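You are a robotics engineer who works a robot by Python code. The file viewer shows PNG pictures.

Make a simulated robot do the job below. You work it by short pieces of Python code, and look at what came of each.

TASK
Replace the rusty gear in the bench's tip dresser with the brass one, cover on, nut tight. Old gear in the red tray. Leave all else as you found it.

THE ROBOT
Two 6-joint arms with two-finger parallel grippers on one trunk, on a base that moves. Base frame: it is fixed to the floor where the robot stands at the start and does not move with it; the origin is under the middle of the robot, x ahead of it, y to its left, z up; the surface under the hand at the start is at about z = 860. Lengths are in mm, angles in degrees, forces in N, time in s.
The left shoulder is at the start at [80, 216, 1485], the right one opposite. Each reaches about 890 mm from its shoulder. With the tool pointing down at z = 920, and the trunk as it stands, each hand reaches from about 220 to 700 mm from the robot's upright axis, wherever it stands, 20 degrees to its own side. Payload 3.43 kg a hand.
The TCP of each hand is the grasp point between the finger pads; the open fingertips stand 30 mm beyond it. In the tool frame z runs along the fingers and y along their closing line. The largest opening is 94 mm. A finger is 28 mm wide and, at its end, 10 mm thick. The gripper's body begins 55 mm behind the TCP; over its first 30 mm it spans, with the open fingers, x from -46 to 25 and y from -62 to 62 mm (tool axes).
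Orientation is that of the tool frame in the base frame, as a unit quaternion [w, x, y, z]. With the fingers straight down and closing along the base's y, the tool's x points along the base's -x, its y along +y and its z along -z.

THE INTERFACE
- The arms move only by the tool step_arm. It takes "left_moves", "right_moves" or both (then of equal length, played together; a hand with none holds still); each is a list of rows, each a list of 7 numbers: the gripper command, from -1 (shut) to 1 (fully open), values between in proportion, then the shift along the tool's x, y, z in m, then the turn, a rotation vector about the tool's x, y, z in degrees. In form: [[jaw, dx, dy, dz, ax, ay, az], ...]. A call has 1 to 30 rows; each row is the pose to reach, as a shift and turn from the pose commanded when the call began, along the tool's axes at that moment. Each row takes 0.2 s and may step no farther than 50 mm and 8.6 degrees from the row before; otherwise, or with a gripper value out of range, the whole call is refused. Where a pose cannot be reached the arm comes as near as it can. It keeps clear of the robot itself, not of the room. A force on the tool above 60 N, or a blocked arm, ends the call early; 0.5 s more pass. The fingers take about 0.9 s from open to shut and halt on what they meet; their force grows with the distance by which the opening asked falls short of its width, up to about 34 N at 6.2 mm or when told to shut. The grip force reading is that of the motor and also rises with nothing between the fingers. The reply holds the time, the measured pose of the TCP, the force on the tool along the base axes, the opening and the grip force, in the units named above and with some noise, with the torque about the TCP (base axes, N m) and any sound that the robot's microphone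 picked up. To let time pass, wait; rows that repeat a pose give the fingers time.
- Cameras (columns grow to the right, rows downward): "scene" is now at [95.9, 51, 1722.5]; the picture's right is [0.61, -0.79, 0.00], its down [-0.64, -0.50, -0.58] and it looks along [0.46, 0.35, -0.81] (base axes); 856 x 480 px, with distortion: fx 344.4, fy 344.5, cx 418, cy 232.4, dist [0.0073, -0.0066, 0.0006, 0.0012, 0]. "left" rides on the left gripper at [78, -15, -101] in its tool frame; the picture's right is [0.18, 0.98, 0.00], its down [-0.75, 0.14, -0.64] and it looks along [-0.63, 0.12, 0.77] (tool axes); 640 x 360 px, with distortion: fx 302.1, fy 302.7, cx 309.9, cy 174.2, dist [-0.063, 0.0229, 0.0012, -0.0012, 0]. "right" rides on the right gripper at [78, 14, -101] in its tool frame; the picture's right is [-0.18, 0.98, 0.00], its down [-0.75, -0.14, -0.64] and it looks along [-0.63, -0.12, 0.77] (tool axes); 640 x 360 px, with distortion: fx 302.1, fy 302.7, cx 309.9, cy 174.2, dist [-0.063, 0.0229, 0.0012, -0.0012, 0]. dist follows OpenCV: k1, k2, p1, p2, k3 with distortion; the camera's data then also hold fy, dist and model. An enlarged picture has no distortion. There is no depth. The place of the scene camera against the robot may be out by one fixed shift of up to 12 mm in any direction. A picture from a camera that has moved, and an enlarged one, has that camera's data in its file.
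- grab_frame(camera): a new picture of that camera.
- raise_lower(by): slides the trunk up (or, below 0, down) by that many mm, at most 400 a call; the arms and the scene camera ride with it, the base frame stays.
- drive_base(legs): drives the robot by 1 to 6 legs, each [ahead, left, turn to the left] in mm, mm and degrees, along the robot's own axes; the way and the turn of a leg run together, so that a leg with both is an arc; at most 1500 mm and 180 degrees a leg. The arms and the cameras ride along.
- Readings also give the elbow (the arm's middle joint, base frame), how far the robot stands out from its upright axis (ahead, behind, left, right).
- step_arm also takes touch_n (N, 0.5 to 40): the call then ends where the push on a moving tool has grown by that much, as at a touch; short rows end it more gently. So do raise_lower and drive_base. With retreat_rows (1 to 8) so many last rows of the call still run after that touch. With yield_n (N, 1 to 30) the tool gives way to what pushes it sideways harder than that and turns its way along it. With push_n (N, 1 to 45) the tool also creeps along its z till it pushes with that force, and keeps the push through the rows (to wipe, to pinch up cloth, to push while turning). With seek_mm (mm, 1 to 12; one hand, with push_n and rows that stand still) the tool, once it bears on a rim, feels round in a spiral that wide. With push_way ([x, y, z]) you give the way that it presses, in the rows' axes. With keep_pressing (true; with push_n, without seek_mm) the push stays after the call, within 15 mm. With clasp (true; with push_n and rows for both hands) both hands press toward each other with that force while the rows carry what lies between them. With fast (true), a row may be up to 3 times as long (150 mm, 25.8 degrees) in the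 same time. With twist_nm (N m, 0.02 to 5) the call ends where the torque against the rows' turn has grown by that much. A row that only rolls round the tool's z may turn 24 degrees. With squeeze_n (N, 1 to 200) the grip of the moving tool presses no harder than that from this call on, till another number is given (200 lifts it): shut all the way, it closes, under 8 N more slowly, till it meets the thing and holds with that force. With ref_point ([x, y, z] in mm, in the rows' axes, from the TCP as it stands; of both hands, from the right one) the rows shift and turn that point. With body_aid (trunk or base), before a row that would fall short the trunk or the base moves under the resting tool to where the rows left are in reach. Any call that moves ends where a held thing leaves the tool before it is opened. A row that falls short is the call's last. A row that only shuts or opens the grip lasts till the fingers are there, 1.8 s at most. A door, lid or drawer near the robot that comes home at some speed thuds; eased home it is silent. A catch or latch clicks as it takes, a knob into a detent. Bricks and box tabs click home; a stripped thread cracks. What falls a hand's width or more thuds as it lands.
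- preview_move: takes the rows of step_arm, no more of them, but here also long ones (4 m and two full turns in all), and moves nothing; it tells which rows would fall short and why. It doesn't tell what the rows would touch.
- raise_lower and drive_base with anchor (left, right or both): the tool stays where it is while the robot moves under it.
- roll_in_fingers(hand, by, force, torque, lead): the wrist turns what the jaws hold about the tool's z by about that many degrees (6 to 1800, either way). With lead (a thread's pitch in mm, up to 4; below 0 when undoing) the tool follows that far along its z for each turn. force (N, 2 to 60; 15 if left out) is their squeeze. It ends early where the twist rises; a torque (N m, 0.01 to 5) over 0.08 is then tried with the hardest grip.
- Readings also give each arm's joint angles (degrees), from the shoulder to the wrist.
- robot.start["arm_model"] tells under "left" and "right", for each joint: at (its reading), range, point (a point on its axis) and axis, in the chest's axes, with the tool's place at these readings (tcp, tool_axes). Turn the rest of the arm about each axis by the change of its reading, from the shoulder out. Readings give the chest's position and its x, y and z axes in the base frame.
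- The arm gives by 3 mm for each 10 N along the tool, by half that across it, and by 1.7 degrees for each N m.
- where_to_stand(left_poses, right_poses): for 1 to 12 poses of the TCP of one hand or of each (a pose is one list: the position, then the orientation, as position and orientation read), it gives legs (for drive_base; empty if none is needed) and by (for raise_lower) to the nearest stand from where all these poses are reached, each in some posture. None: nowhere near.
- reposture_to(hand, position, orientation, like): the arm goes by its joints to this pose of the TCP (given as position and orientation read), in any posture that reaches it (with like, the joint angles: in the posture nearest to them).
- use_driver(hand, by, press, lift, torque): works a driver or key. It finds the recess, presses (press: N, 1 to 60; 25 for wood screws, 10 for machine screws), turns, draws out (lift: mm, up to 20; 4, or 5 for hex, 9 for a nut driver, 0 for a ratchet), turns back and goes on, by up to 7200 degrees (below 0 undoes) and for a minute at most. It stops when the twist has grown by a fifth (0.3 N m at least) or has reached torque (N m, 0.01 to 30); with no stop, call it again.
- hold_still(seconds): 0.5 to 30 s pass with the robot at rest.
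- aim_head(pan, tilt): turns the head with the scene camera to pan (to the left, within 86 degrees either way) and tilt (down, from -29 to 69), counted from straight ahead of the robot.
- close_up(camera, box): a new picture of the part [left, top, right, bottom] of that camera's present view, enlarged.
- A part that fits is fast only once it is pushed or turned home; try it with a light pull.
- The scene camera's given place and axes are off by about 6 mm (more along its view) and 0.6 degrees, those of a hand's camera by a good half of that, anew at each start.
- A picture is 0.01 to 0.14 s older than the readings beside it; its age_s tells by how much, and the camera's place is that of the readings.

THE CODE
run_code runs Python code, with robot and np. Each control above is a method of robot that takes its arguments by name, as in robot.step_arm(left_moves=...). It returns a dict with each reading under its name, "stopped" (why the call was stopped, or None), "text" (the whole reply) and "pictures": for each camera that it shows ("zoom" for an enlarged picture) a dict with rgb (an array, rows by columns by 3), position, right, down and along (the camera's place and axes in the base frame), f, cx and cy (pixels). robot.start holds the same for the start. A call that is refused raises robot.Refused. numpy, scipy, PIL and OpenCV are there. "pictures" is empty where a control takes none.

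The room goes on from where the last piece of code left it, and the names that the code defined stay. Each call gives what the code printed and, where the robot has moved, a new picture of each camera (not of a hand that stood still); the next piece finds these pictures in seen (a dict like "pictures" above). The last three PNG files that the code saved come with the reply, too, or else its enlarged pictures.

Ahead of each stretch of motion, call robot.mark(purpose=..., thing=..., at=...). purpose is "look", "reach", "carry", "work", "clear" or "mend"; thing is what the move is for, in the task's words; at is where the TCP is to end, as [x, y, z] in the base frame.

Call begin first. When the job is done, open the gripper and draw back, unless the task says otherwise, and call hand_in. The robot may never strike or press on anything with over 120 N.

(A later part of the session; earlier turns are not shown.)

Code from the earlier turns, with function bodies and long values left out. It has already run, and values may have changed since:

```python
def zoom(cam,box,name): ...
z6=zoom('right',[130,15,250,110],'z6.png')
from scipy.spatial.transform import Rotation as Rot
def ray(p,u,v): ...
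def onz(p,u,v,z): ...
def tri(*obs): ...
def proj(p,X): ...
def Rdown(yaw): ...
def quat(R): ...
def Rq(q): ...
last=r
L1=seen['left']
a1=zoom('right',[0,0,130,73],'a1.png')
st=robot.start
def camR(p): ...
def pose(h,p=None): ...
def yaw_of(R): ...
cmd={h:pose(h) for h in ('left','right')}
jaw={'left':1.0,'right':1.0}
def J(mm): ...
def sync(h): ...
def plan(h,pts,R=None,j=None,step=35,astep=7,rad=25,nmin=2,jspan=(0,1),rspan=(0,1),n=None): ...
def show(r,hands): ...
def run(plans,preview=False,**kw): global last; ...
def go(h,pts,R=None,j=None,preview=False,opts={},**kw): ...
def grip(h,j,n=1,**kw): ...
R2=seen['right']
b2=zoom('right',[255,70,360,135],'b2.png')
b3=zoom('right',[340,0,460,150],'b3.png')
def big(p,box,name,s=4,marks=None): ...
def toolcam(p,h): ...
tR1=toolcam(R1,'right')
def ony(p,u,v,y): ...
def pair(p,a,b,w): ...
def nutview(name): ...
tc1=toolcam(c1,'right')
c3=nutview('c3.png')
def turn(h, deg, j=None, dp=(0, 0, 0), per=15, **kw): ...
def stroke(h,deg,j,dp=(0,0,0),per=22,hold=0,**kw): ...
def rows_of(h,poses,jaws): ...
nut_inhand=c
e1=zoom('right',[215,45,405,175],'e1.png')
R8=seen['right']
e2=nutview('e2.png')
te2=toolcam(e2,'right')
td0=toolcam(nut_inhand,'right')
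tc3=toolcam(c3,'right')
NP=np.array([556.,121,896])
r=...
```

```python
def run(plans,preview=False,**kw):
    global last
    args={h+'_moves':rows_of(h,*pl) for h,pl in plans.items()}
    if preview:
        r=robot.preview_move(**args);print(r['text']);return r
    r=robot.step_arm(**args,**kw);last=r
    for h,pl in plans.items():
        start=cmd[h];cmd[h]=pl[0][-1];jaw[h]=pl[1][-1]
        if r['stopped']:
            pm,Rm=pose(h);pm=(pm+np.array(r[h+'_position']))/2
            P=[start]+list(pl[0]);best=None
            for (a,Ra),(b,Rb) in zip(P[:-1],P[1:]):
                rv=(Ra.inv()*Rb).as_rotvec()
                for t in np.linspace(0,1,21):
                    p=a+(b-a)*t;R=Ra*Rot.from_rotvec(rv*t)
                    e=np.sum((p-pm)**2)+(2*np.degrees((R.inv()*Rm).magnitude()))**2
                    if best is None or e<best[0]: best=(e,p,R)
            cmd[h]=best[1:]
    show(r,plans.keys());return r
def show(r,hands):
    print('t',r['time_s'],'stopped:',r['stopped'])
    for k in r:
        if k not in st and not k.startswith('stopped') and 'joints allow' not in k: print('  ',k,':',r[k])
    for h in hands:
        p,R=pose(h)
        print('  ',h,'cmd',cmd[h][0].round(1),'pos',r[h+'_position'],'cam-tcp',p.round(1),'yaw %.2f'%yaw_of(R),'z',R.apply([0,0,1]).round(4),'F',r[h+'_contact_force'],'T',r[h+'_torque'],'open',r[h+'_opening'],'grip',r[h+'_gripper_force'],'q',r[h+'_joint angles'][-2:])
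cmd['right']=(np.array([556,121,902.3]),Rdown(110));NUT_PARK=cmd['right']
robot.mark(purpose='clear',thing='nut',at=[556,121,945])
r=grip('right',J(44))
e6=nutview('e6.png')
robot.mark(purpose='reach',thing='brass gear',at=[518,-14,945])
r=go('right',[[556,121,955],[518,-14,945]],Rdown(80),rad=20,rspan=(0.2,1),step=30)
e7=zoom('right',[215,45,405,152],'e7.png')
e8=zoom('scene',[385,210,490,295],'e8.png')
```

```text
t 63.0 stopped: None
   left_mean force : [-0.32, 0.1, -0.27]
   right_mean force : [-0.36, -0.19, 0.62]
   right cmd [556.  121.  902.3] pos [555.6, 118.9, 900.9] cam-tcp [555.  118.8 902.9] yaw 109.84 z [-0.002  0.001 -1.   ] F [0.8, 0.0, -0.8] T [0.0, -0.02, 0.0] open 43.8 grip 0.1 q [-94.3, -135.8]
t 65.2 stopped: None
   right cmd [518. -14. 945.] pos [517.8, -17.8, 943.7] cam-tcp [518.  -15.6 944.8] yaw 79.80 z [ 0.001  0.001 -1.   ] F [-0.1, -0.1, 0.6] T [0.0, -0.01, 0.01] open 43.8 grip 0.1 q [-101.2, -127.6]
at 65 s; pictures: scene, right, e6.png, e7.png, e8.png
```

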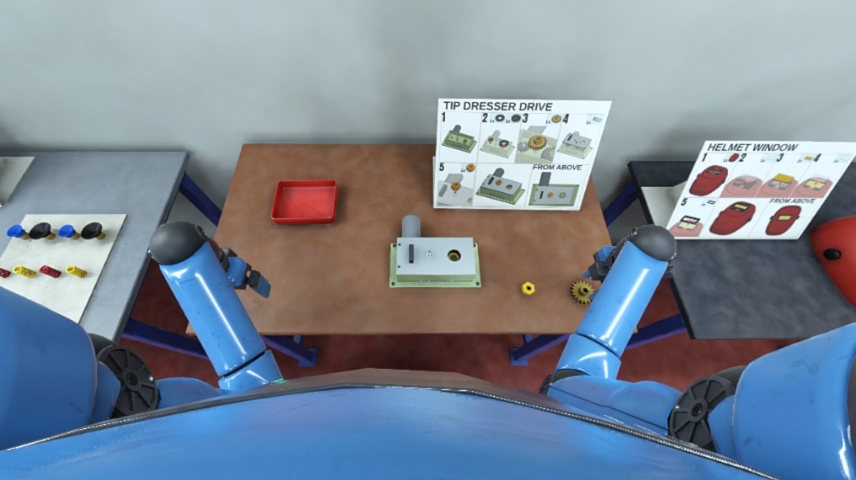

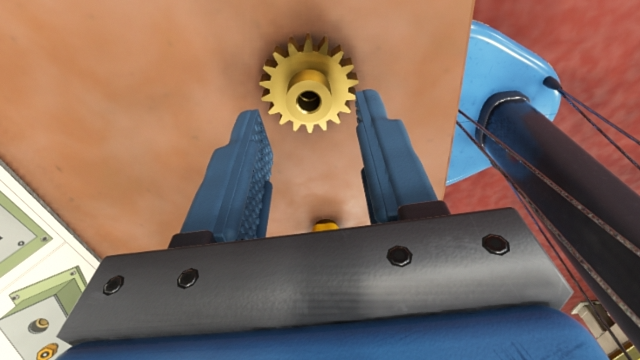

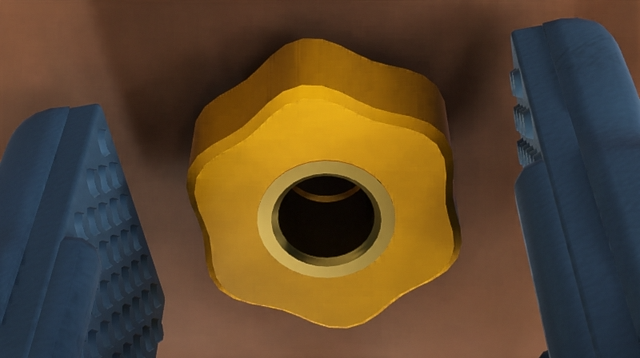

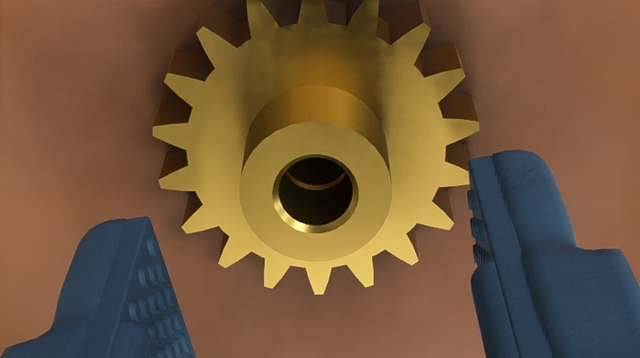

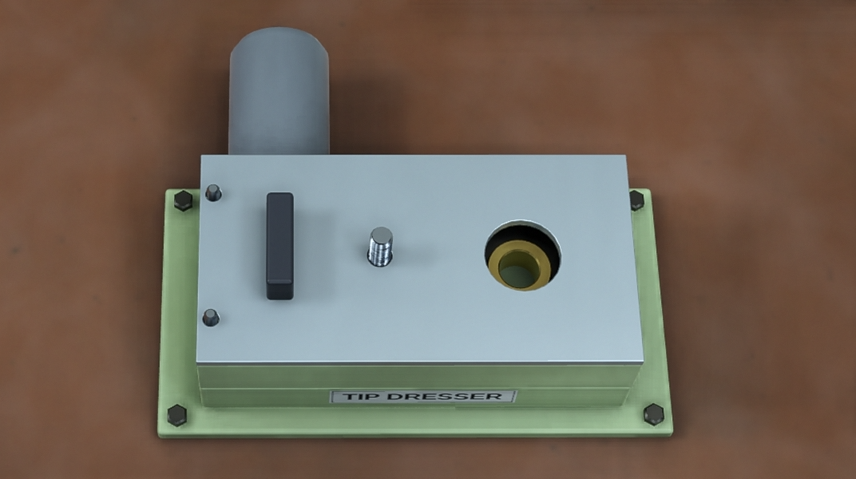

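```python
R9=seen['right'];S3=seen['scene']
g1=zoom('right',[225,25,395,140],'g1.png')
robot.mark(purpose='reach',thing='cover',at=[684,396,965])
r=go('left',[[683.8,395.6,995]],Rdown(-12),J(34),step=45)
f1=zoom('left',[215,55,405,162],'f1.png')
```

```text
t 68.0 stopped: None
   left cmd [683.8 395.6 995. ] pos [685.6, 397.2, 992.6] cam-tcp [684.7 395.4 992.3] yaw -12.01 z [-0.002 -0.002 -1.   ] F [-0.3, -0.2, 0.4] T [0.05, 0.01, 0.02] open 33.4 grip 0.0 q [-108.1, 30.4]
at 68 s; pictures: scene, left, g1.png, f1.png
```

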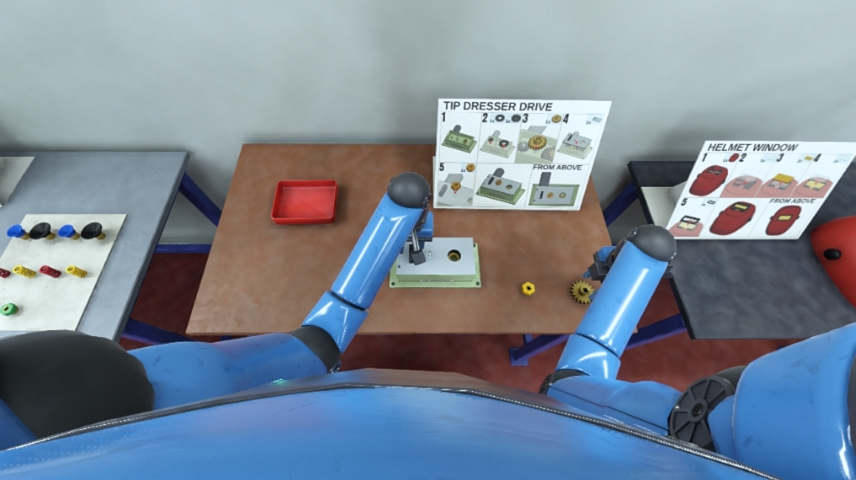

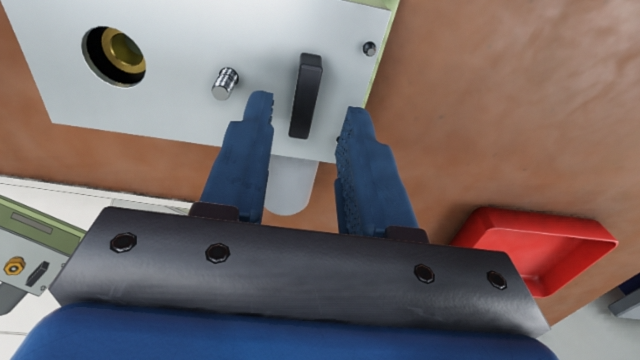

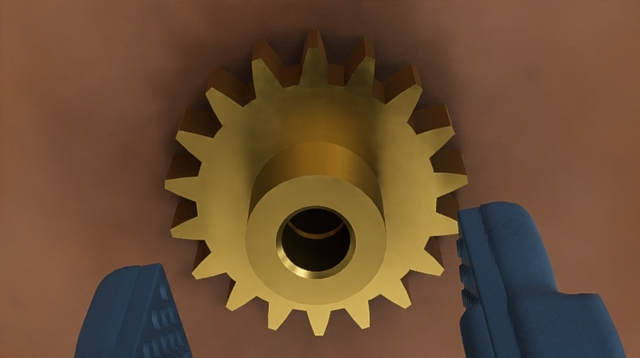

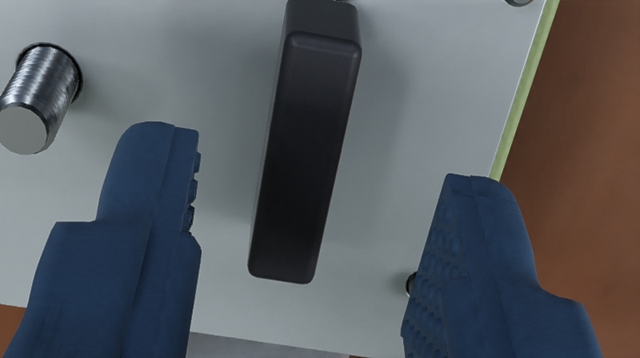

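```python
L2=seen['left']
tf1=toolcam(f1,'left');tL2=toolcam(L2,'left');tL1=toolcam(L1,'left')
print('tips',[onz(tf1,u,v,28) for u,v in [(198,130),(447,173),(401,333)]],pair(tf1,(198,130),(447,173),33.4+2.2))
print('tips94',pair(tL1,(206.5,82),(408.5,117),93.8+2.2))
print('right for comparison',pair(tR1,(208.5,118.5),(411.5,82.5),94.1+2.2),pair(tc1,(108,102),(503,32),41.7+2.2))
H=[onz(tf1,u,v,45) for u,v in [(287,31),(362,43),(313,285),(247,276)]];print(H,np.mean(H,0))
print('world',[onz(f1,u,v,947) for u,v in [(287,31),(362,43),(313,285),(247,276)]])
print('stud',onz(f1,21,130,952),onz(f1,48,74,931.5),'pin',onz(L2,369,48,931.5),'corner',onz(L2,52,123,931.5),onz(L2,335,163,931.5))
print('right cam: pin',onz(b3,395,58,931.5),'corner',onz(R2,172,176,931.5),onz(b3,387,340,931.5))
print(tri((f1,21,130),(b2,310,220),(a1,368,0)))
print(tri((e1,50,280),(b3,395,58)),tri((R8,174,60),(b3,373,288)),tri((R8,488,134),(R2,96,44)))
```

```text
tips [array([ 16.287, -19.932,  28.   ]), array([16.365, 15.52 , 28.   ]), array([-12.151,  15.772,  28.   ])] (array([ 16.044, -19.953,  28.509]), array([16.108, 15.647, 28.539]))
tips94 (array([ 15.954, -50.129,  28.512]), array([16.009, 45.871, 28.539]))
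right for comparison (array([ 16.037, -47.058,  27.519]), array([16.475, 49.24 , 27.73 ])) (array([ 16.306, -20.96 ,  27.624]), array([16.435, 22.939, 27.686]))
[array([25.907, -9.524, 45.   ]), array([26.219,  1.616, 45.   ]), array([-16.797,   2.236,  45.   ]), array([-17.091,  -9.345,  45.   ])] [ 4.559 -3.754 45.   ]
world [array([657.477, 391.382, 947.   ]), array([659.487, 402.373, 947.   ]), array([701.754, 394.009, 947.   ]), array([699.643, 382.593, 947.   ])]
stud [669.68  350.757 952.   ] [669.181 350.618 931.5  ] pin [655.478 427.023 931.5  ] corner [694.8   232.804 931.5  ] [731.015 411.342 931.5  ]
right cam: pin [659.203 434.512 931.5  ] corner [698.403 237.211 931.5  ] [737.626 423.993 931.5  ]
(array([672.758, 353.05 , 949.72 ]), array([3.669, 3.086, 0.72 ]))
(array([660.224, 434.377, 926.409]), array([1.6, 1.6])) (array([720.662, 421.868, 926.359]), array([1.606, 1.606])) (array([601.731, 249.353, 923.913]), array([1.816, 1.816]))
at 68 s; pictures: none, as the robot has not moved
```

```python
p=cmd['left'][0]+Rdown(-12).apply([1.0,-1.6,29])
r=go('left',[p],Rdown(-11.5),J(28),step=10)
f2=zoom('left',[215,55,405,162],'f2.png');tf2=toolcam(f2,'left')
print(proj(tf2,[[25,-2.15,16],[-18,-2.15,16]]))
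```

```text
t 69.1 stopped: None
   left cmd [682.5 394.2 966. ] pos [684.2, 395.9, 961.7] cam-tcp [684.6 394.5 962.5] yaw -11.40 z [-0.003 -0.001 -1.   ] F [0.2, -0.2, 0.9] T [-0.03, -0.01, 0.01] open 27.9 grip 0.1 q [-103.0, 31.1]
[[338.434 132.068]
 [282.589 392.405]]
at 69 s; pictures: scene, left, f2.png
```

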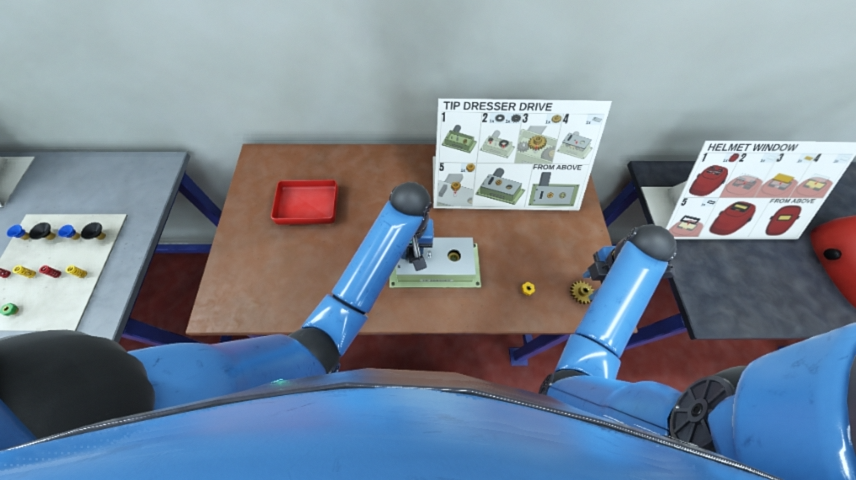

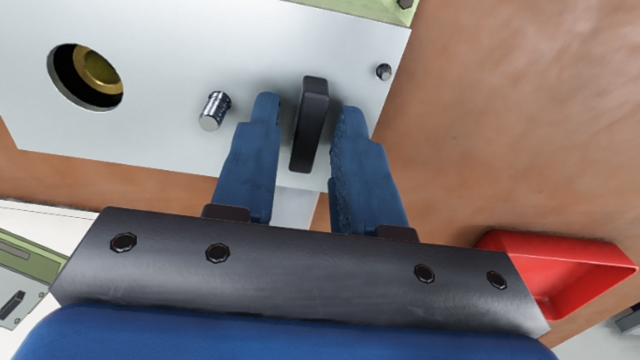

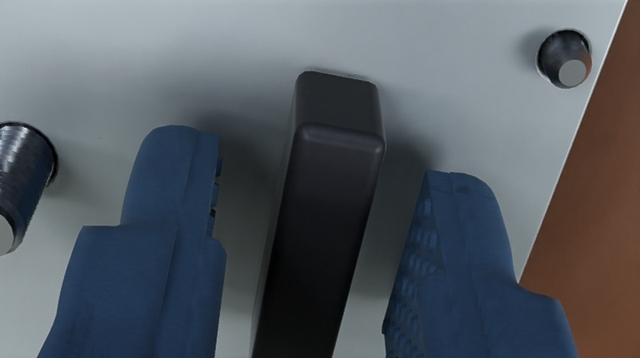

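```python
L3=seen['left']
r=grip('left',-1)
f3=zoom('left',[170,45,430,191],'f3.png')
```

```text
t 69.9 stopped: None
   left_mean force : [-0.1, 0.41, 0.23]
   right_mean force : [0.02, -0.18, 0.29]
   left cmd [682.5 394.2 966. ] pos [684.2, 395.9, 961.5] cam-tcp [684.6 394.5 962.2] yaw -11.44 z [-0.004 -0.001 -1.   ] F [-0.3, 0.4, 0.2] T [0.0, 0.03, 0.0] open 11.3 grip 34.5 q [-102.9, 31.1]
at 70 s; pictures: scene, left, f3.png
```

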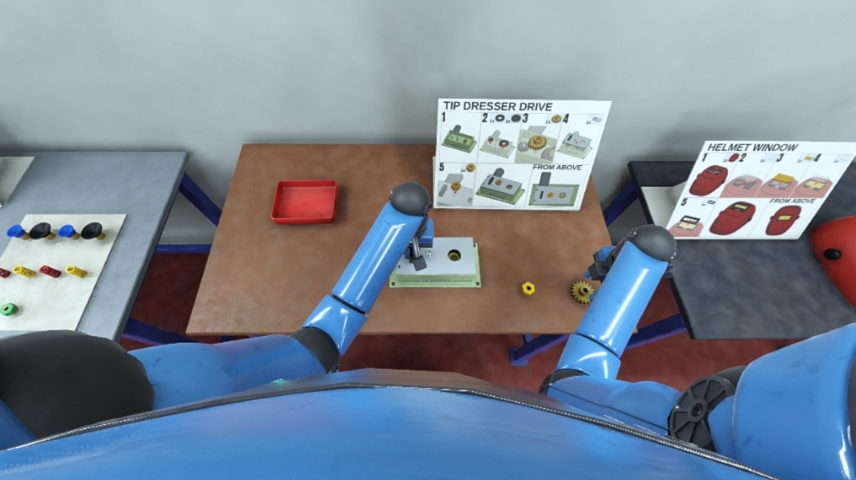

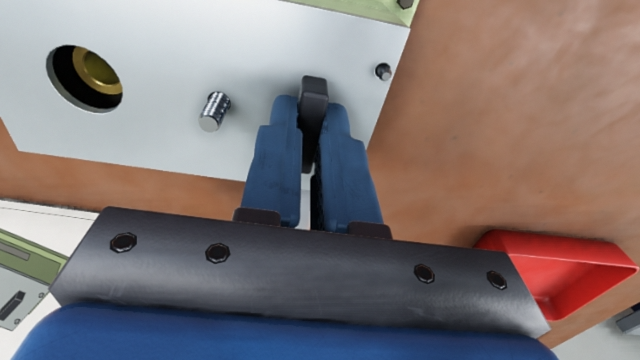

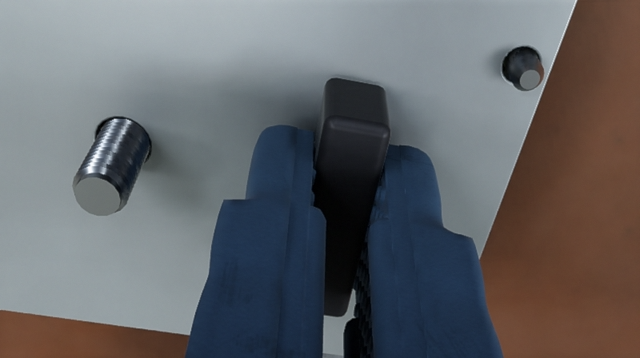

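```python
L4=seen['left'];COVER_HOME=cmd['left']
robot.mark(purpose='carry',thing='cover',at=[700,680,899])
r=go('left',[COVER_HOME[0]+[0,0,34]],step=5,opts=dict(touch_n=15))
f4=zoom('left',[170,45,430,191],'f4.png')
```

```text
t 72.3 stopped: None
   left cmd [ 682.5  394.2 1000. ] pos [683.5, 394.6, 998.9] cam-tcp [683.1 395.5 998. ] yaw -11.40 z [-0.004  0.003 -1.   ] F [0.3, -0.7, -1.8] T [0.13, 0.0, -0.01] open 11.3 grip 33.6 q [-109.1, 31.2]
at 72 s; pictures: scene, left, f4.png
```

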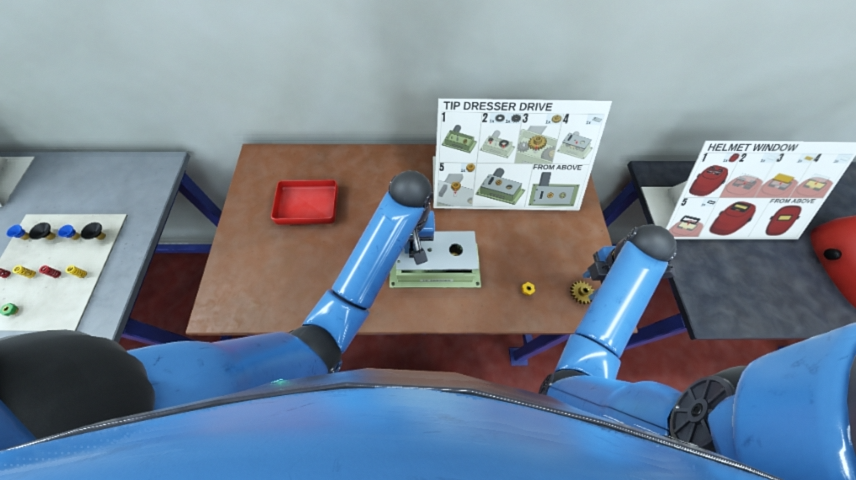

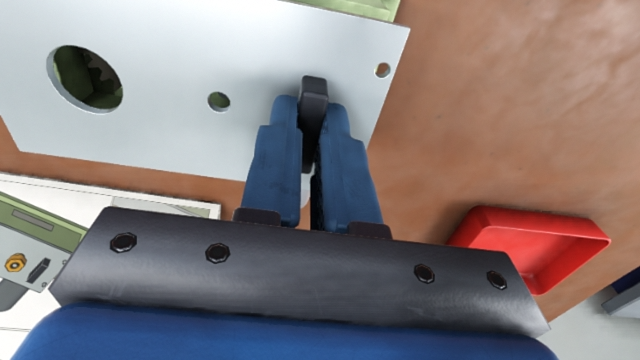

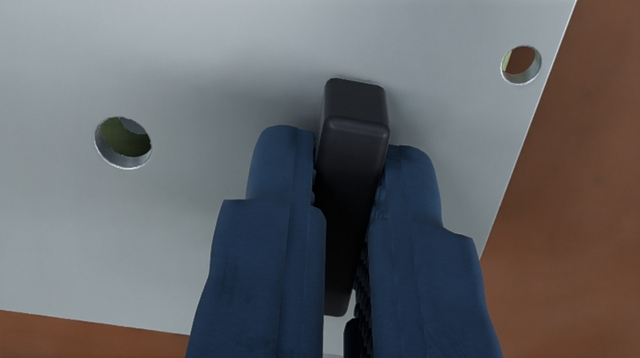

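```python
L5=seen['left']
CP=np.array([705.,655,902])
robot.mark(purpose='carry',thing='cover',at=[705,655,902])
r=go('left',[[705,655,1003],CP+[0,0,14]],rad=35,step=40)
if not r['stopped']:
    r=go('left',[CP+[0,0,-6]],step=3,opts=dict(touch_n=3))
h1=zoom('scene',[385,220,490,295],'h1.png')
```

```text
t 75.3 stopped: None
   left cmd [705. 655. 916.] pos [706.2, 655.4, 913.5] cam-tcp [705.4 653.2 911.7] yaw -11.34 z [-0.004  0.003 -1.   ] F [0.3, 0.2, -3.0] T [0.13, -0.04, -0.01] open 11.3 grip 34.2 q [-96.4, -7.4]
t 77.2 stopped: stopped in row 7 (left hand): the force on the tool changed by as much as was asked; the commanded pose now lies on the row's line, as far along as the tool got
   left cmd [705.  655.  900.7] pos [707.2, 654.8, 901.1] cam-tcp [706.9 653.9 900.2] yaw -11.35 z [-0.005 -0.003 -1.   ] F [1.0, 0.0, -1.7] T [-0.04, 0.09, 0.04] open 11.3 grip 34.5 q [-94.4, -7.6]
at 77 s; pictures: scene, left, h1.png
```

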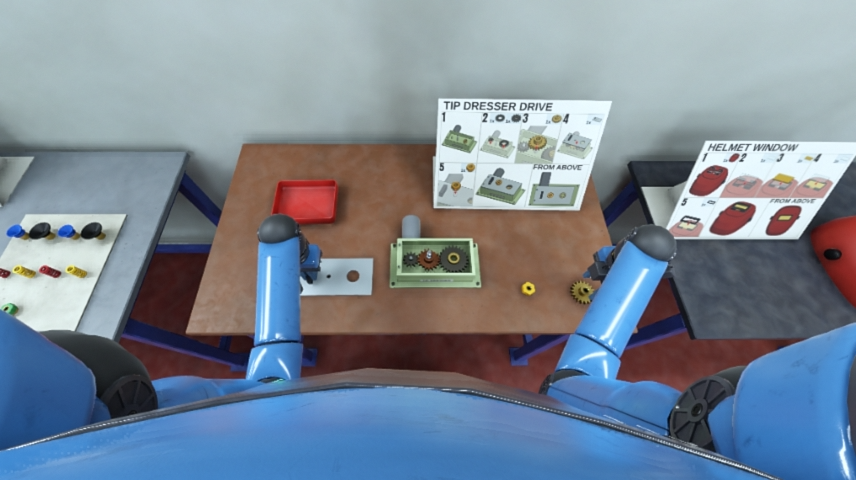

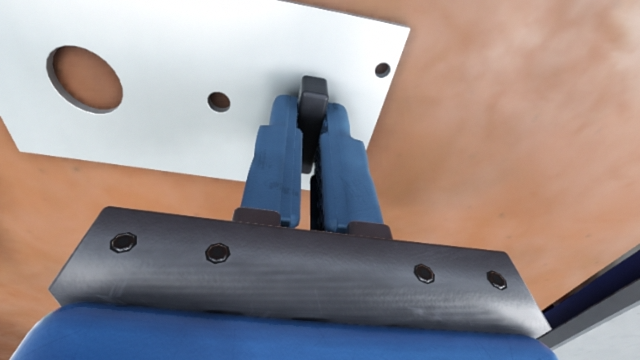

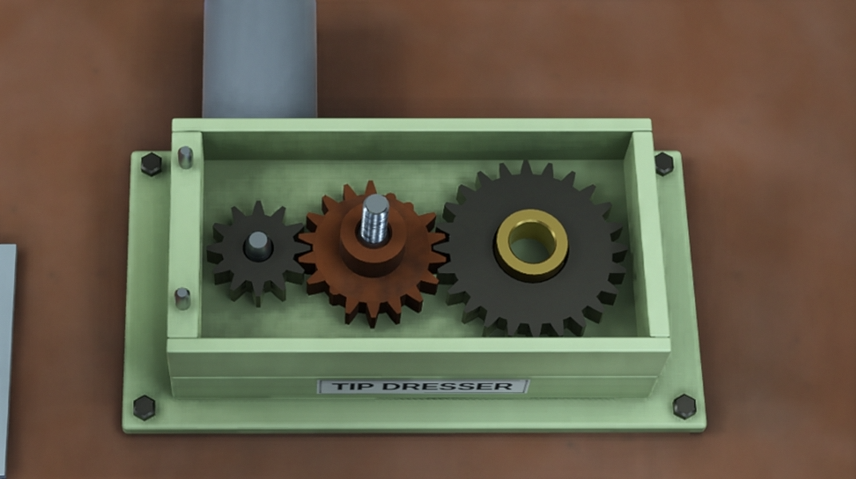

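```python
COVER_PARK=cmd['left'];S4=seen['scene']
h2=zoom('scene',[398,238,480,282],'h2.png')
robot.mark(purpose='clear',thing='cover',at=[705,655,960])
r=grip('left',J(36))
L6=robot.grab_frame(camera='left')['pictures']['left']
f5=zoom('left',[170,45,430,191],'f5.png')
robot.mark(purpose='reach',thing='rusty gear',at=[673,352,945])
r=go('left',[[705,655,1002],[673,352,997]],rad=55,step=42)
f6=zoom('left',[200,20,420,144],'f6.png')
```

```text
t 78.0 stopped: None
   left_mean force : [0.18, 0.01, -0.66]
   right_mean force : [-0.13, -0.08, -0.1]
   left cmd [705.  655.  900.7] pos [706.6, 655.9, 901.3] cam-tcp [705.2 655.4 899.7] yaw -11.27 z [-0.005 -0.001 -1.   ] F [0.6, 0.3, 0.3] T [-0.01, 0.0, 0.02] open 35.5 grip 0.1 q [-94.3, -7.6]
t 81.0 stopped: None
   left cmd [673. 352. 997.] pos [674.5, 349.8, 998.2] cam-tcp [673.3 350.5 997.2] yaw -11.29 z [-0.004  0.002 -1.   ] F [0.4, 0.5, 0.3] T [0.03, 0.01, 0.01] open 35.5 grip 0.0 q [-107.6, 36.4]
at 81 s; pictures: scene, left, h2.png, f5.png, f6.png
```

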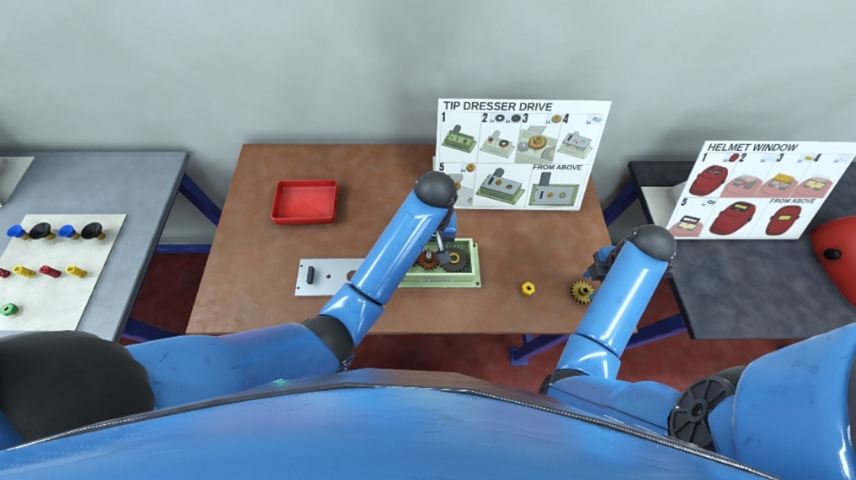

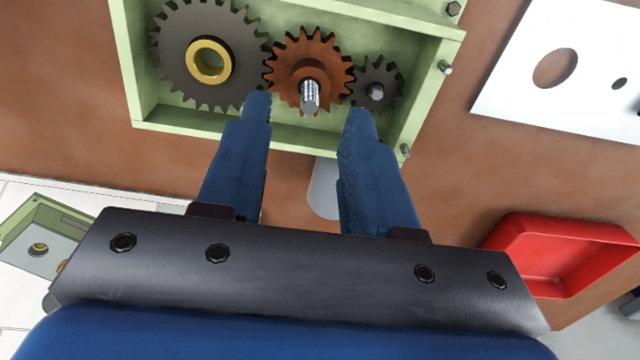

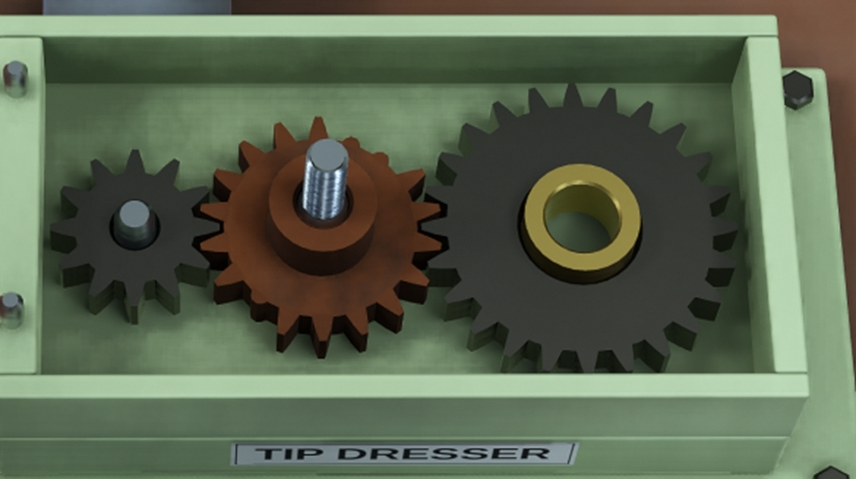

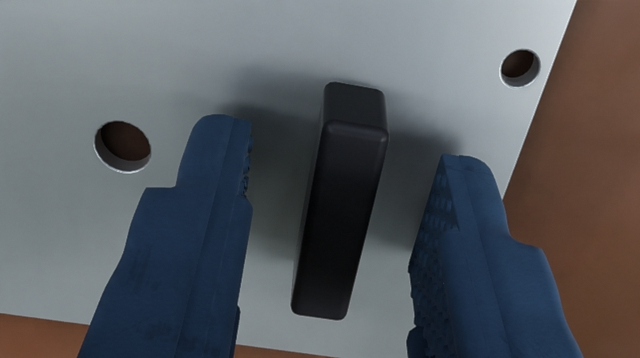

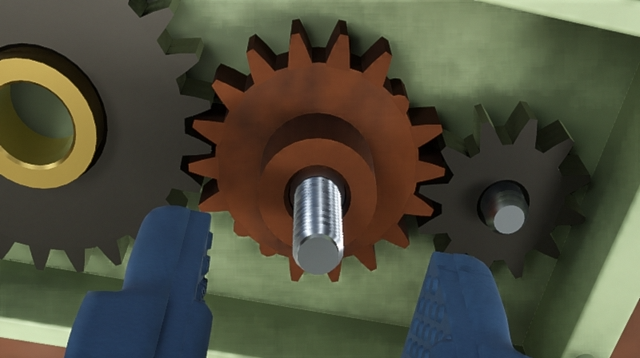

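```python
L7=seen['left'];tf6=toolcam(f6,'left')
S=onz(f6,318,255,952);print('stud',S,'tool',onz(tf6,318,255,45.2))
def zat(p,u,v,xy):
    o,d=ray(p,u,v);t=np.dot(np.array(xy[:2])-o[:2],d[:2])/np.dot(d[:2],d[:2]);return o+t*d
print('hub top',zat(f6,317.5,194,S))
def circ(P):
    P=np.array(P)[:,:2];A=np.c_[2*P,np.ones(len(P))];s=np.linalg.lstsq(A,(P**2).sum(1),rcond=None)[0]
    return s[:2],np.sqrt(s[2]+s[0]**2+s[1]**2)
def teeth(p,px,z,n):
    P=np.array([onz(p,u,v,z) for u,v in px]);c,rad=circ(P);a=np.arctan2(P[:,1]-c[1],P[:,0]-c[0])
    return c,rad,np.degrees(np.angle(np.exp(1j*a*n).mean()))/n%(360/n)
rusty=[(252,50),(296,34),(342,35),(385,52),(442,129),(443,172),(430,212),(406,245),(373,269),(335,280),(295,280),(187,166),(193,124),(216,82)]
for z in (904,907,910): print(z,teeth(f6,rusty,z,18))
print('hub dia',np.linalg.norm(onz(f6,258,194,923)-onz(f6,377,194,923)))
brass=[(315,48),(369,57),(418,85),(452,130),(466,179),(442,271),(408,306),(366,328),(319,335),(274,329),(230,307),(195,274),(172,232),(165,184),(177,135),(209,91),(257,60)]
print('brass hub',tri((g1,316,242),(z6,286,216)))
for z in (872,875,878):print(z,teeth(g1,brass,z,18))
for z in (887,890,893):print(z,onz(g1,316,242,z),np.linalg.norm(onz(g1,246,242,z)-onz(g1,386,242,z)),np.linalg.norm(onz(g1,282,240,z)-onz(g1,350,240,z)))
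a=onz(g1,315,175,890);print(zat(g1,315,142,a));a=onz(g1,315,48,875);print(zat(g1,315,29,a))
print('tray',[onz(L7,u,v,895) for u,v in [(508,210),(565,299),(640,226)]],[onz(L5,u,v,895) for u,v in [(473,205),(594,218),(612,241),(538,296)]])
print('tray scene',[onz(S4,u,v,895) for u,v in [(277,181),(338,180),(334,219),(270,220)]],onz(h1,376,204,952))
```

```text
stud [669.639 350.52  952.   ] tool [ 3.409 -0.71  45.2  ]
hub top [669.639 350.462 923.975]
904 (array([672.089, 350.153]), np.float64(29.76615220017861), np.float64(8.198925745328056))
907 (array([670.893, 350.167]), np.float64(29.306561584639017), np.float64(8.19892574532712))
910 (array([669.696, 350.182]), np.float64(28.846970969079557), np.float64(8.198925745328202))
hub dia 25.698596915779593
brass hub (array([518.373, -15.468, 885.089]), array([0.508, 0.508]))
872 (array([518.373, -16.425]), np.float64(30.011702543264906), np.float64(10.229049061406625))
875 (array([517.879, -17.699]), np.float64(29.4927682053395), np.float64(10.229049061406938))
878 (array([517.385, -18.973]), np.float64(28.973833867421185), np.float64(10.229049061406808))
887 [518.538 -16.247 887.   ] 26.282497792197834 12.74635277459762
890 [517.994 -17.645 890.   ] 25.785037266162572 12.505096886119489
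893 [517.45  -19.043 893.   ] 25.287576740127246 12.263840997641248
[513.642 -29.648 874.639]
[507.643 -45.39  863.156]
tray [array([811.698, 547.5  , 895.   ]), array([996.419, 709.8  , 895.   ]), array([839.249, 705.614, 895.   ])] [array([815.16 , 554.534, 895.   ]), array([837.515, 693.384, 895.   ]), array([877.221, 738.965, 895.   ]), array([999.216, 711.945, 895.   ])]
tray scene [array([1020.753,  747.784,  895.   ]), array([988.498, 572.866, 895.   ]), array([858.546, 596.035, 895.   ]), array([890.708, 768.212, 895.   ])] [683.556 368.352 952.   ]
at 81 s; pictures: none, as the robot has not moved
```

```python
p=cmd['left'][0]+Rdown(-11.5).apply([-0.2,1.0,53])
r=go('left',[p],step=14)
f7=zoom('left',[200,60,420,184],'f7.png');tf7=toolcam(f7,'left')
zz=pose('left')[0][2];print(proj(tf7,[[4,-2.15,zz-924],[4,-2.15,zz-952]]))
```

```text
t 82.7 stopped: None
   left cmd [673.4 352.9 944. ] pos [675.0, 352.8, 944.5] cam-tcp [675.5 351.8 944.2] yaw -11.22 z [-0.003 -0.002 -1.   ] F [-0.8, -0.1, 0.1] T [-0.01, 0.0, 0.01] open 35.5 grip 0.1 q [-98.3, 36.1]
[[310.093 207.138]
 [308.637 314.356]]
at 83 s; pictures: scene, left, f7.png
```

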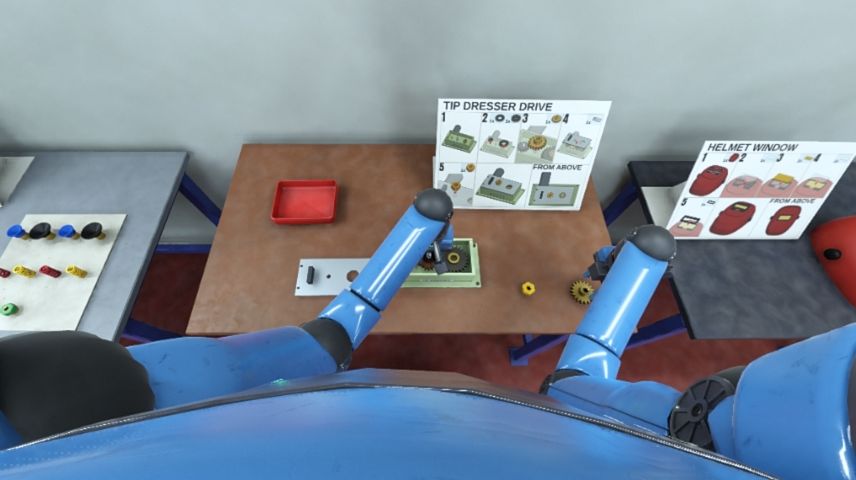

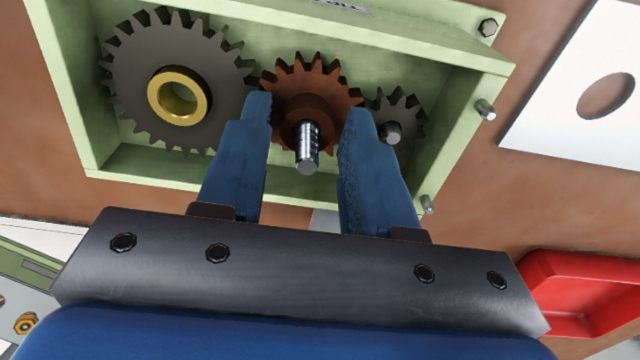

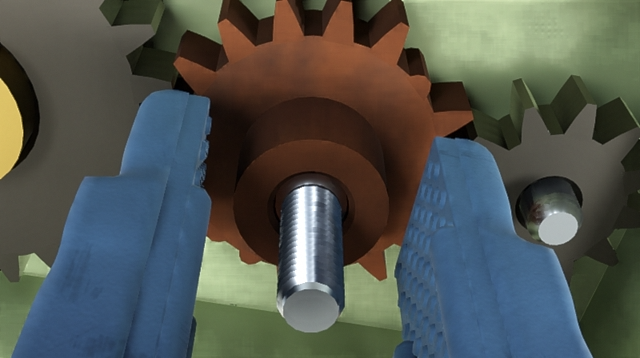

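```python
L8=seen['left']
p0,Ra=cmd['left']
r=run({'left':([(p0+[0,0,-2.5],Ra)]*2,[-1,-1])})
f8=zoom('left',[200,60,420,184],'f8.png')
if not r['stopped'] and 22<r['left_opening']<28:
    robot.mark(purpose='carry',thing='rusty gear',at=[900,635,925])
    r=go('left',[cmd['left'][0]+[0,0,68]],step=6.5,opts=dict(touch_n=12))
f9=zoom('left',[170,0,450,158],'f9.png')
```

```text
t 83.6 stopped: None
   left cmd [673.4 352.9 941.5] pos [674.8, 352.9, 942.5] cam-tcp [675.4 351.4 942.1] yaw -11.33 z [-0.005 -0.002 -1.   ] F [-0.5, 0.0, 1.9] T [0.02, 0.0, -0.01] open 25.2 grip 33.6 q [-97.9, 36.0]
t 87.2 stopped: None
   left cmd [ 673.4  352.9 1009.5] pos [673.9, 351.1, 1011.5] cam-tcp [ 673.6  350.7 1009.7] yaw -11.25 z [-0.004 -0.003 -1.   ] F [0.6, -0.4, -1.3] T [0.01, 0.0, 0.01] open 25.2 grip 33.9 q [-109.8, 36.2]
at 87 s; pictures: scene, left, f8.png, f9.png
```

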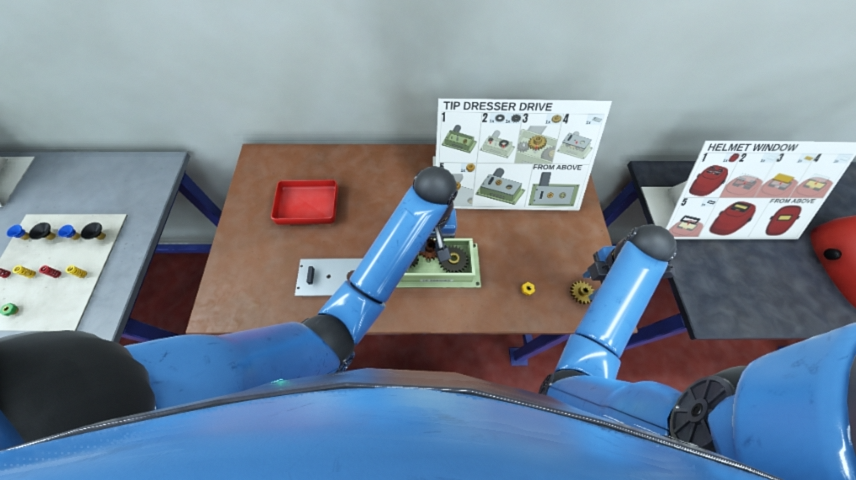

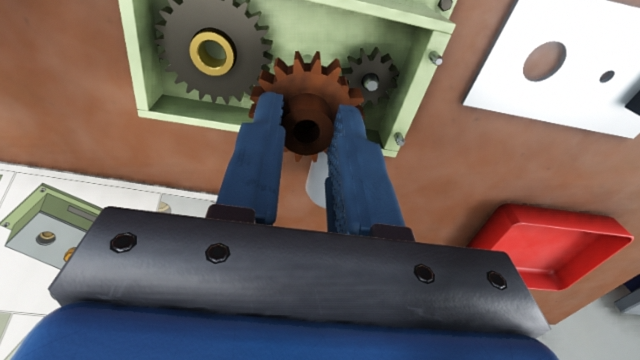

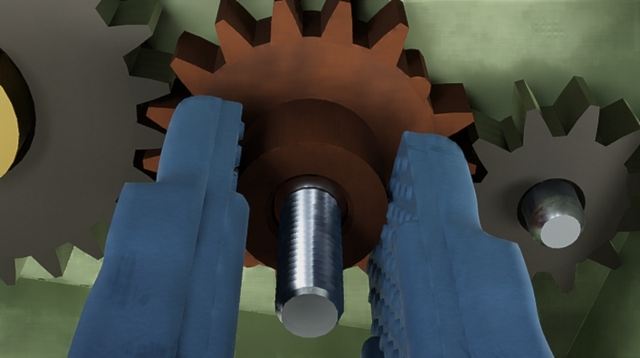

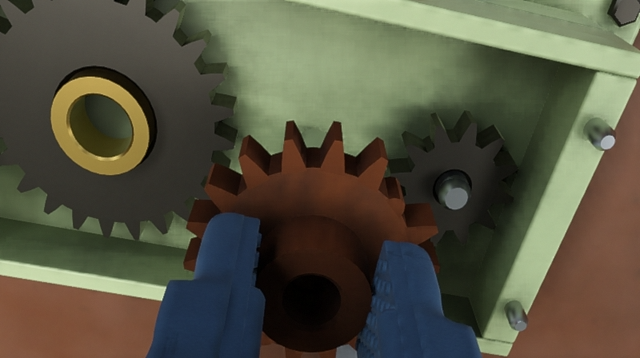

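```python
L9=seen['left']
TP=np.array([918.,652,911])
robot.mark(purpose='carry',thing='rusty gear',at=[918,652,911])
pv=go('left',[[918,652,1000],TP+[0,0,16]],rad=45,step=42,preview=True)
if 'every row' in pv['text']:
    r=go('left',[[918,652,1000],TP+[0,0,16]],rad=45,step=42)
h3=zoom('scene',[398,238,480,282],'h3.png')
```

```text
every row is in reach
t 90.8 stopped: None
   left cmd [918. 652. 927.] pos [918.5, 654.9, 928.2] cam-tcp [920.2 654.2 927.9] yaw -11.34 z [ 0.     0.002 -1.   ] F [-0.5, 0.6, -1.8] T [-0.03, 0.01, 0.03] open 25.2 grip 33.9 q [-84.2, -8.9]
at 91 s; pictures: scene, left, h3.png
```

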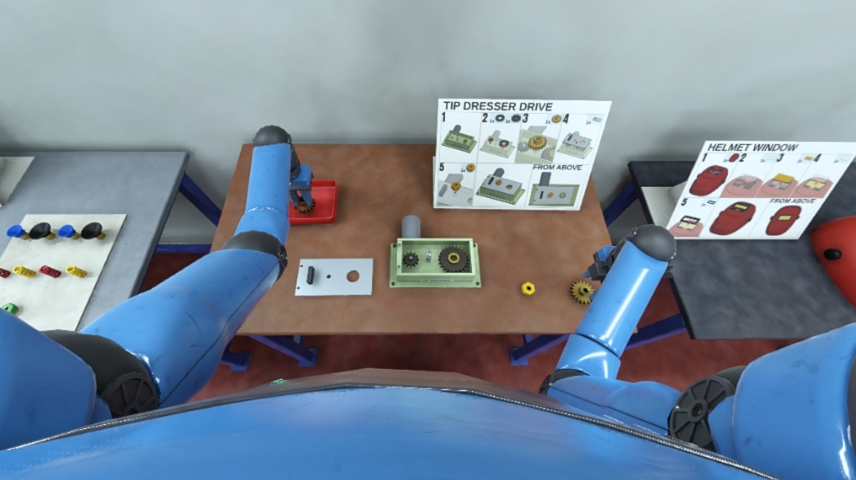

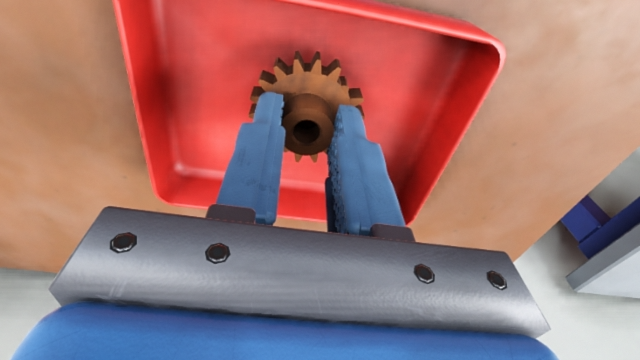

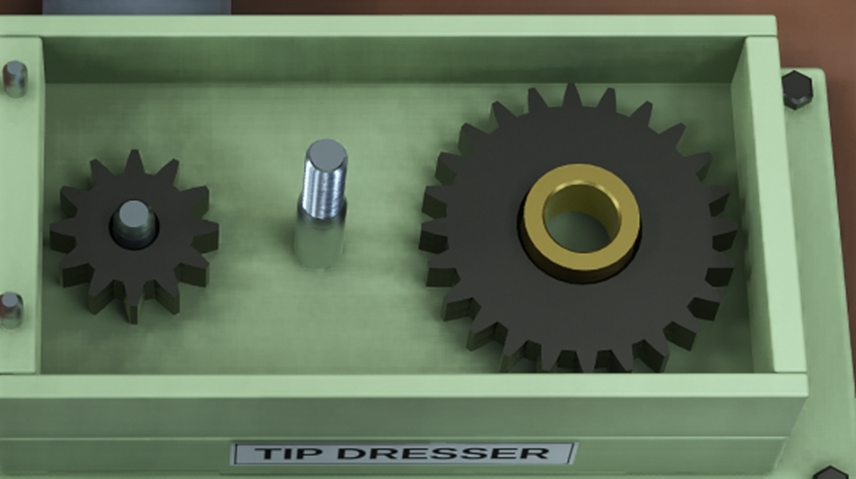

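```python
r=go('left',[TP+[0,0,-7]],step=3.5,opts=dict(touch_n=3.5))
if r['stopped'] and cmd['left'][0][2]<915:
    robot.mark(purpose='clear',thing='rusty gear',at=[705,655,940])
    r=grip('left',J(36))
    r=go('left',[[918,652,975],[705,655,940]],rad=35,step=42)
h4=zoom('scene',[255,165,355,235],'h4.png')
```

```text
t 92.9 stopped: stopped in row 8 (left hand): the force on the tool changed by as much as was asked; the commanded pose now lies on the row's line, as far along as the tool got
   left cmd [918.  652.  912.3] pos [918.5, 652.1, 912.8] cam-tcp [920.2 650.8 911.6] yaw -11.41 z [ 0.003  0.002 -1.   ] F [-0.5, 0.1, -2.5] T [-0.01, 0.0, 0.0] open 25.2 grip 34.0 q [-80.6, -8.6]
t 93.6 stopped: None
   left_mean force : [-0.2, -0.11, -0.7]
   right_mean force : [-0.12, 0.07, -0.24]
   left cmd [918.  652.  912.3] pos [918.2, 652.1, 912.5] cam-tcp [919.9 651.  911.4] yaw -11.40 z [ 0.003  0.002 -1.   ] F [0.0, -0.2, 1.0] T [-0.01, -0.02, -0.01] open 36.1 grip 0.0 q [-80.4, -8.6]
t 95.9 stopped: None
   left cmd [705. 655. 940.] pos [705.6, 656.3, 939.8] cam-tcp [704.6 656.6 939.4] yaw -11.27 z [ 0.002  0.002 -1.   ] F [-0.1, 0.1, -0.4] T [0.0, 0.0, 0.0] open 36.1 grip 0.0 q [-101.0, -7.7]
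at 96 s; pictures: scene, left, h4.png
```

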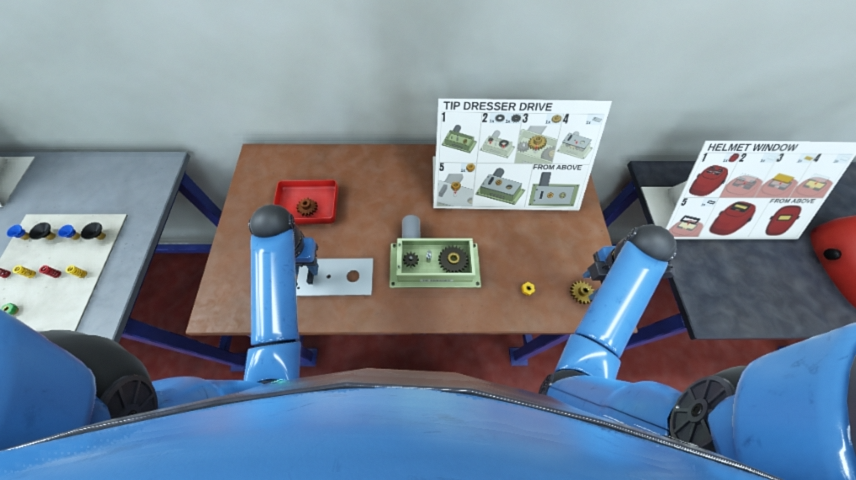

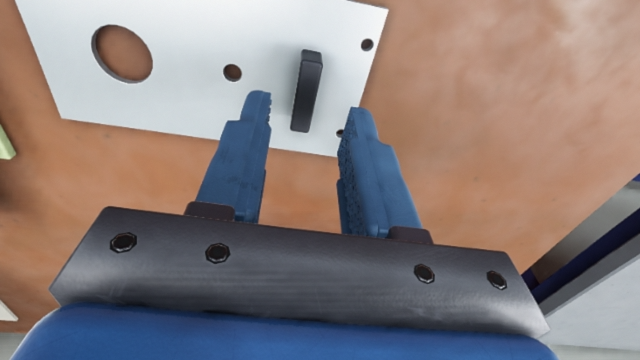

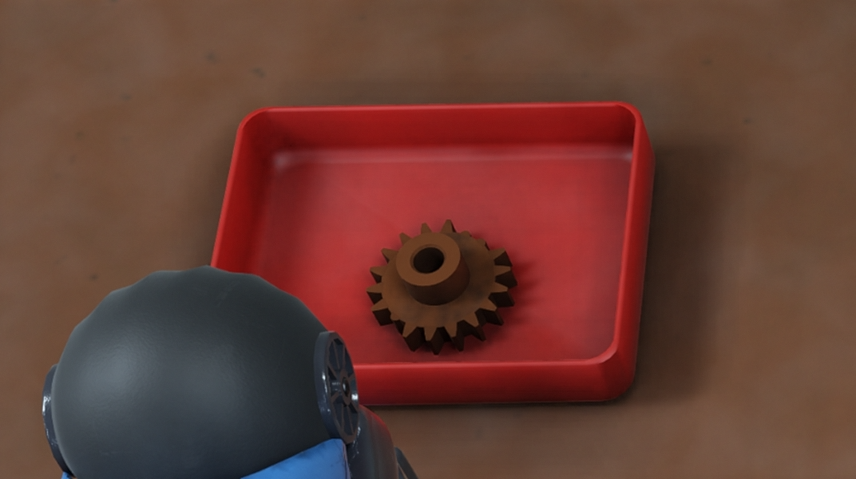

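```python
L10=seen['left']
gg=zoom('right',[225,25,395,140],'gg.png')
robot.mark(purpose='reach',thing='brass gear',at=[519.5,-12.5,908])
r=go('right',[[519.5,-12.5,908]],j=J(37),step=11)
g2=zoom('right',[200,40,420,164],'g2.png');tg2=toolcam(g2,'right')
zz=pose('right')[0][2];print(proj(tg2,[[4.1,1.2,zz-890]]))
```

```text
t 97.1 stopped: None
   right cmd [519.5 -12.5 908. ] pos [519.4, -15.8, 907.2] cam-tcp [518.9 -14.8 907.6] yaw 79.94 z [ 0.001  0.001 -1.   ] F [0.2, -0.4, -1.0] T [0.0, 0.0, -0.02] open 36.8 grip 0.0 q [-94.6, -127.4]
[[322.625 273.951]]
at 97 s; pictures: scene, right, gg.png, g2.png
```

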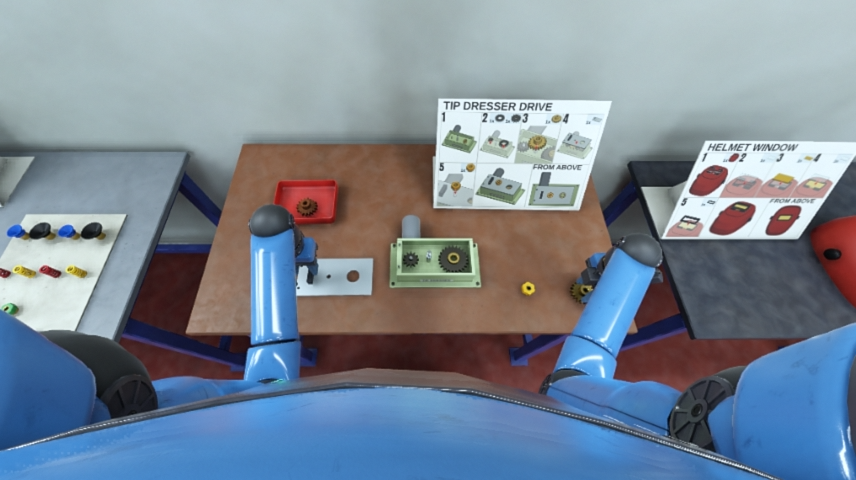

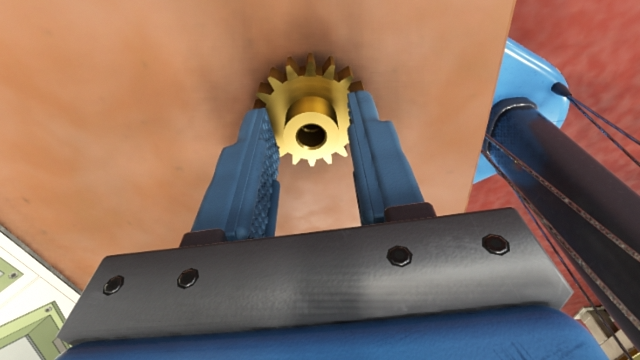

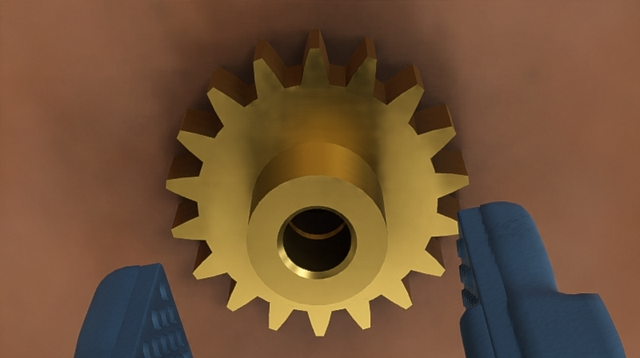

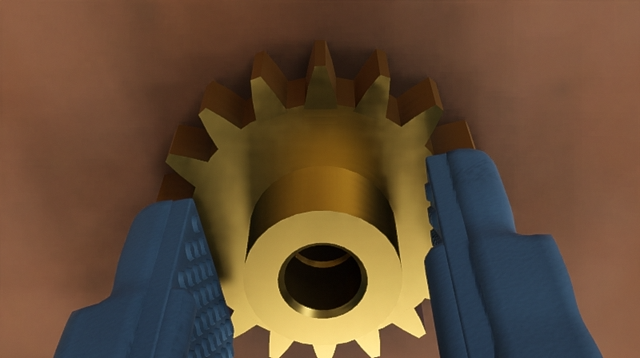

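```python
r=grip('right',-1)
g3=zoom('right',[200,45,420,175],'g3.png');tg3=toolcam(g3,'right')
big(g3,(140,10,500,358),'g3b.png',3)
print(g3['f'],g3['cx'],g3['cy'])
```

```text
t 98.1 stopped: None
   left_mean force : [0.02, -0.12, -0.04]
   right_mean force : [0.26, 0.07, 0.14]
   right cmd [519.5 -12.5 908. ] pos [519.8, -16.0, 907.1] cam-tcp [519.3 -14.9 907.4] yaw 79.94 z [ 0.     0.001 -1.   ] F [0.5, 0.1, -0.5] T [0.02, 0.02, 0.03] open 25.6 grip 34.2 q [-94.5, -127.3]
817.1 318.9 356.1
at 98 s; pictures: scene, right, g3.png, g3b.png
```

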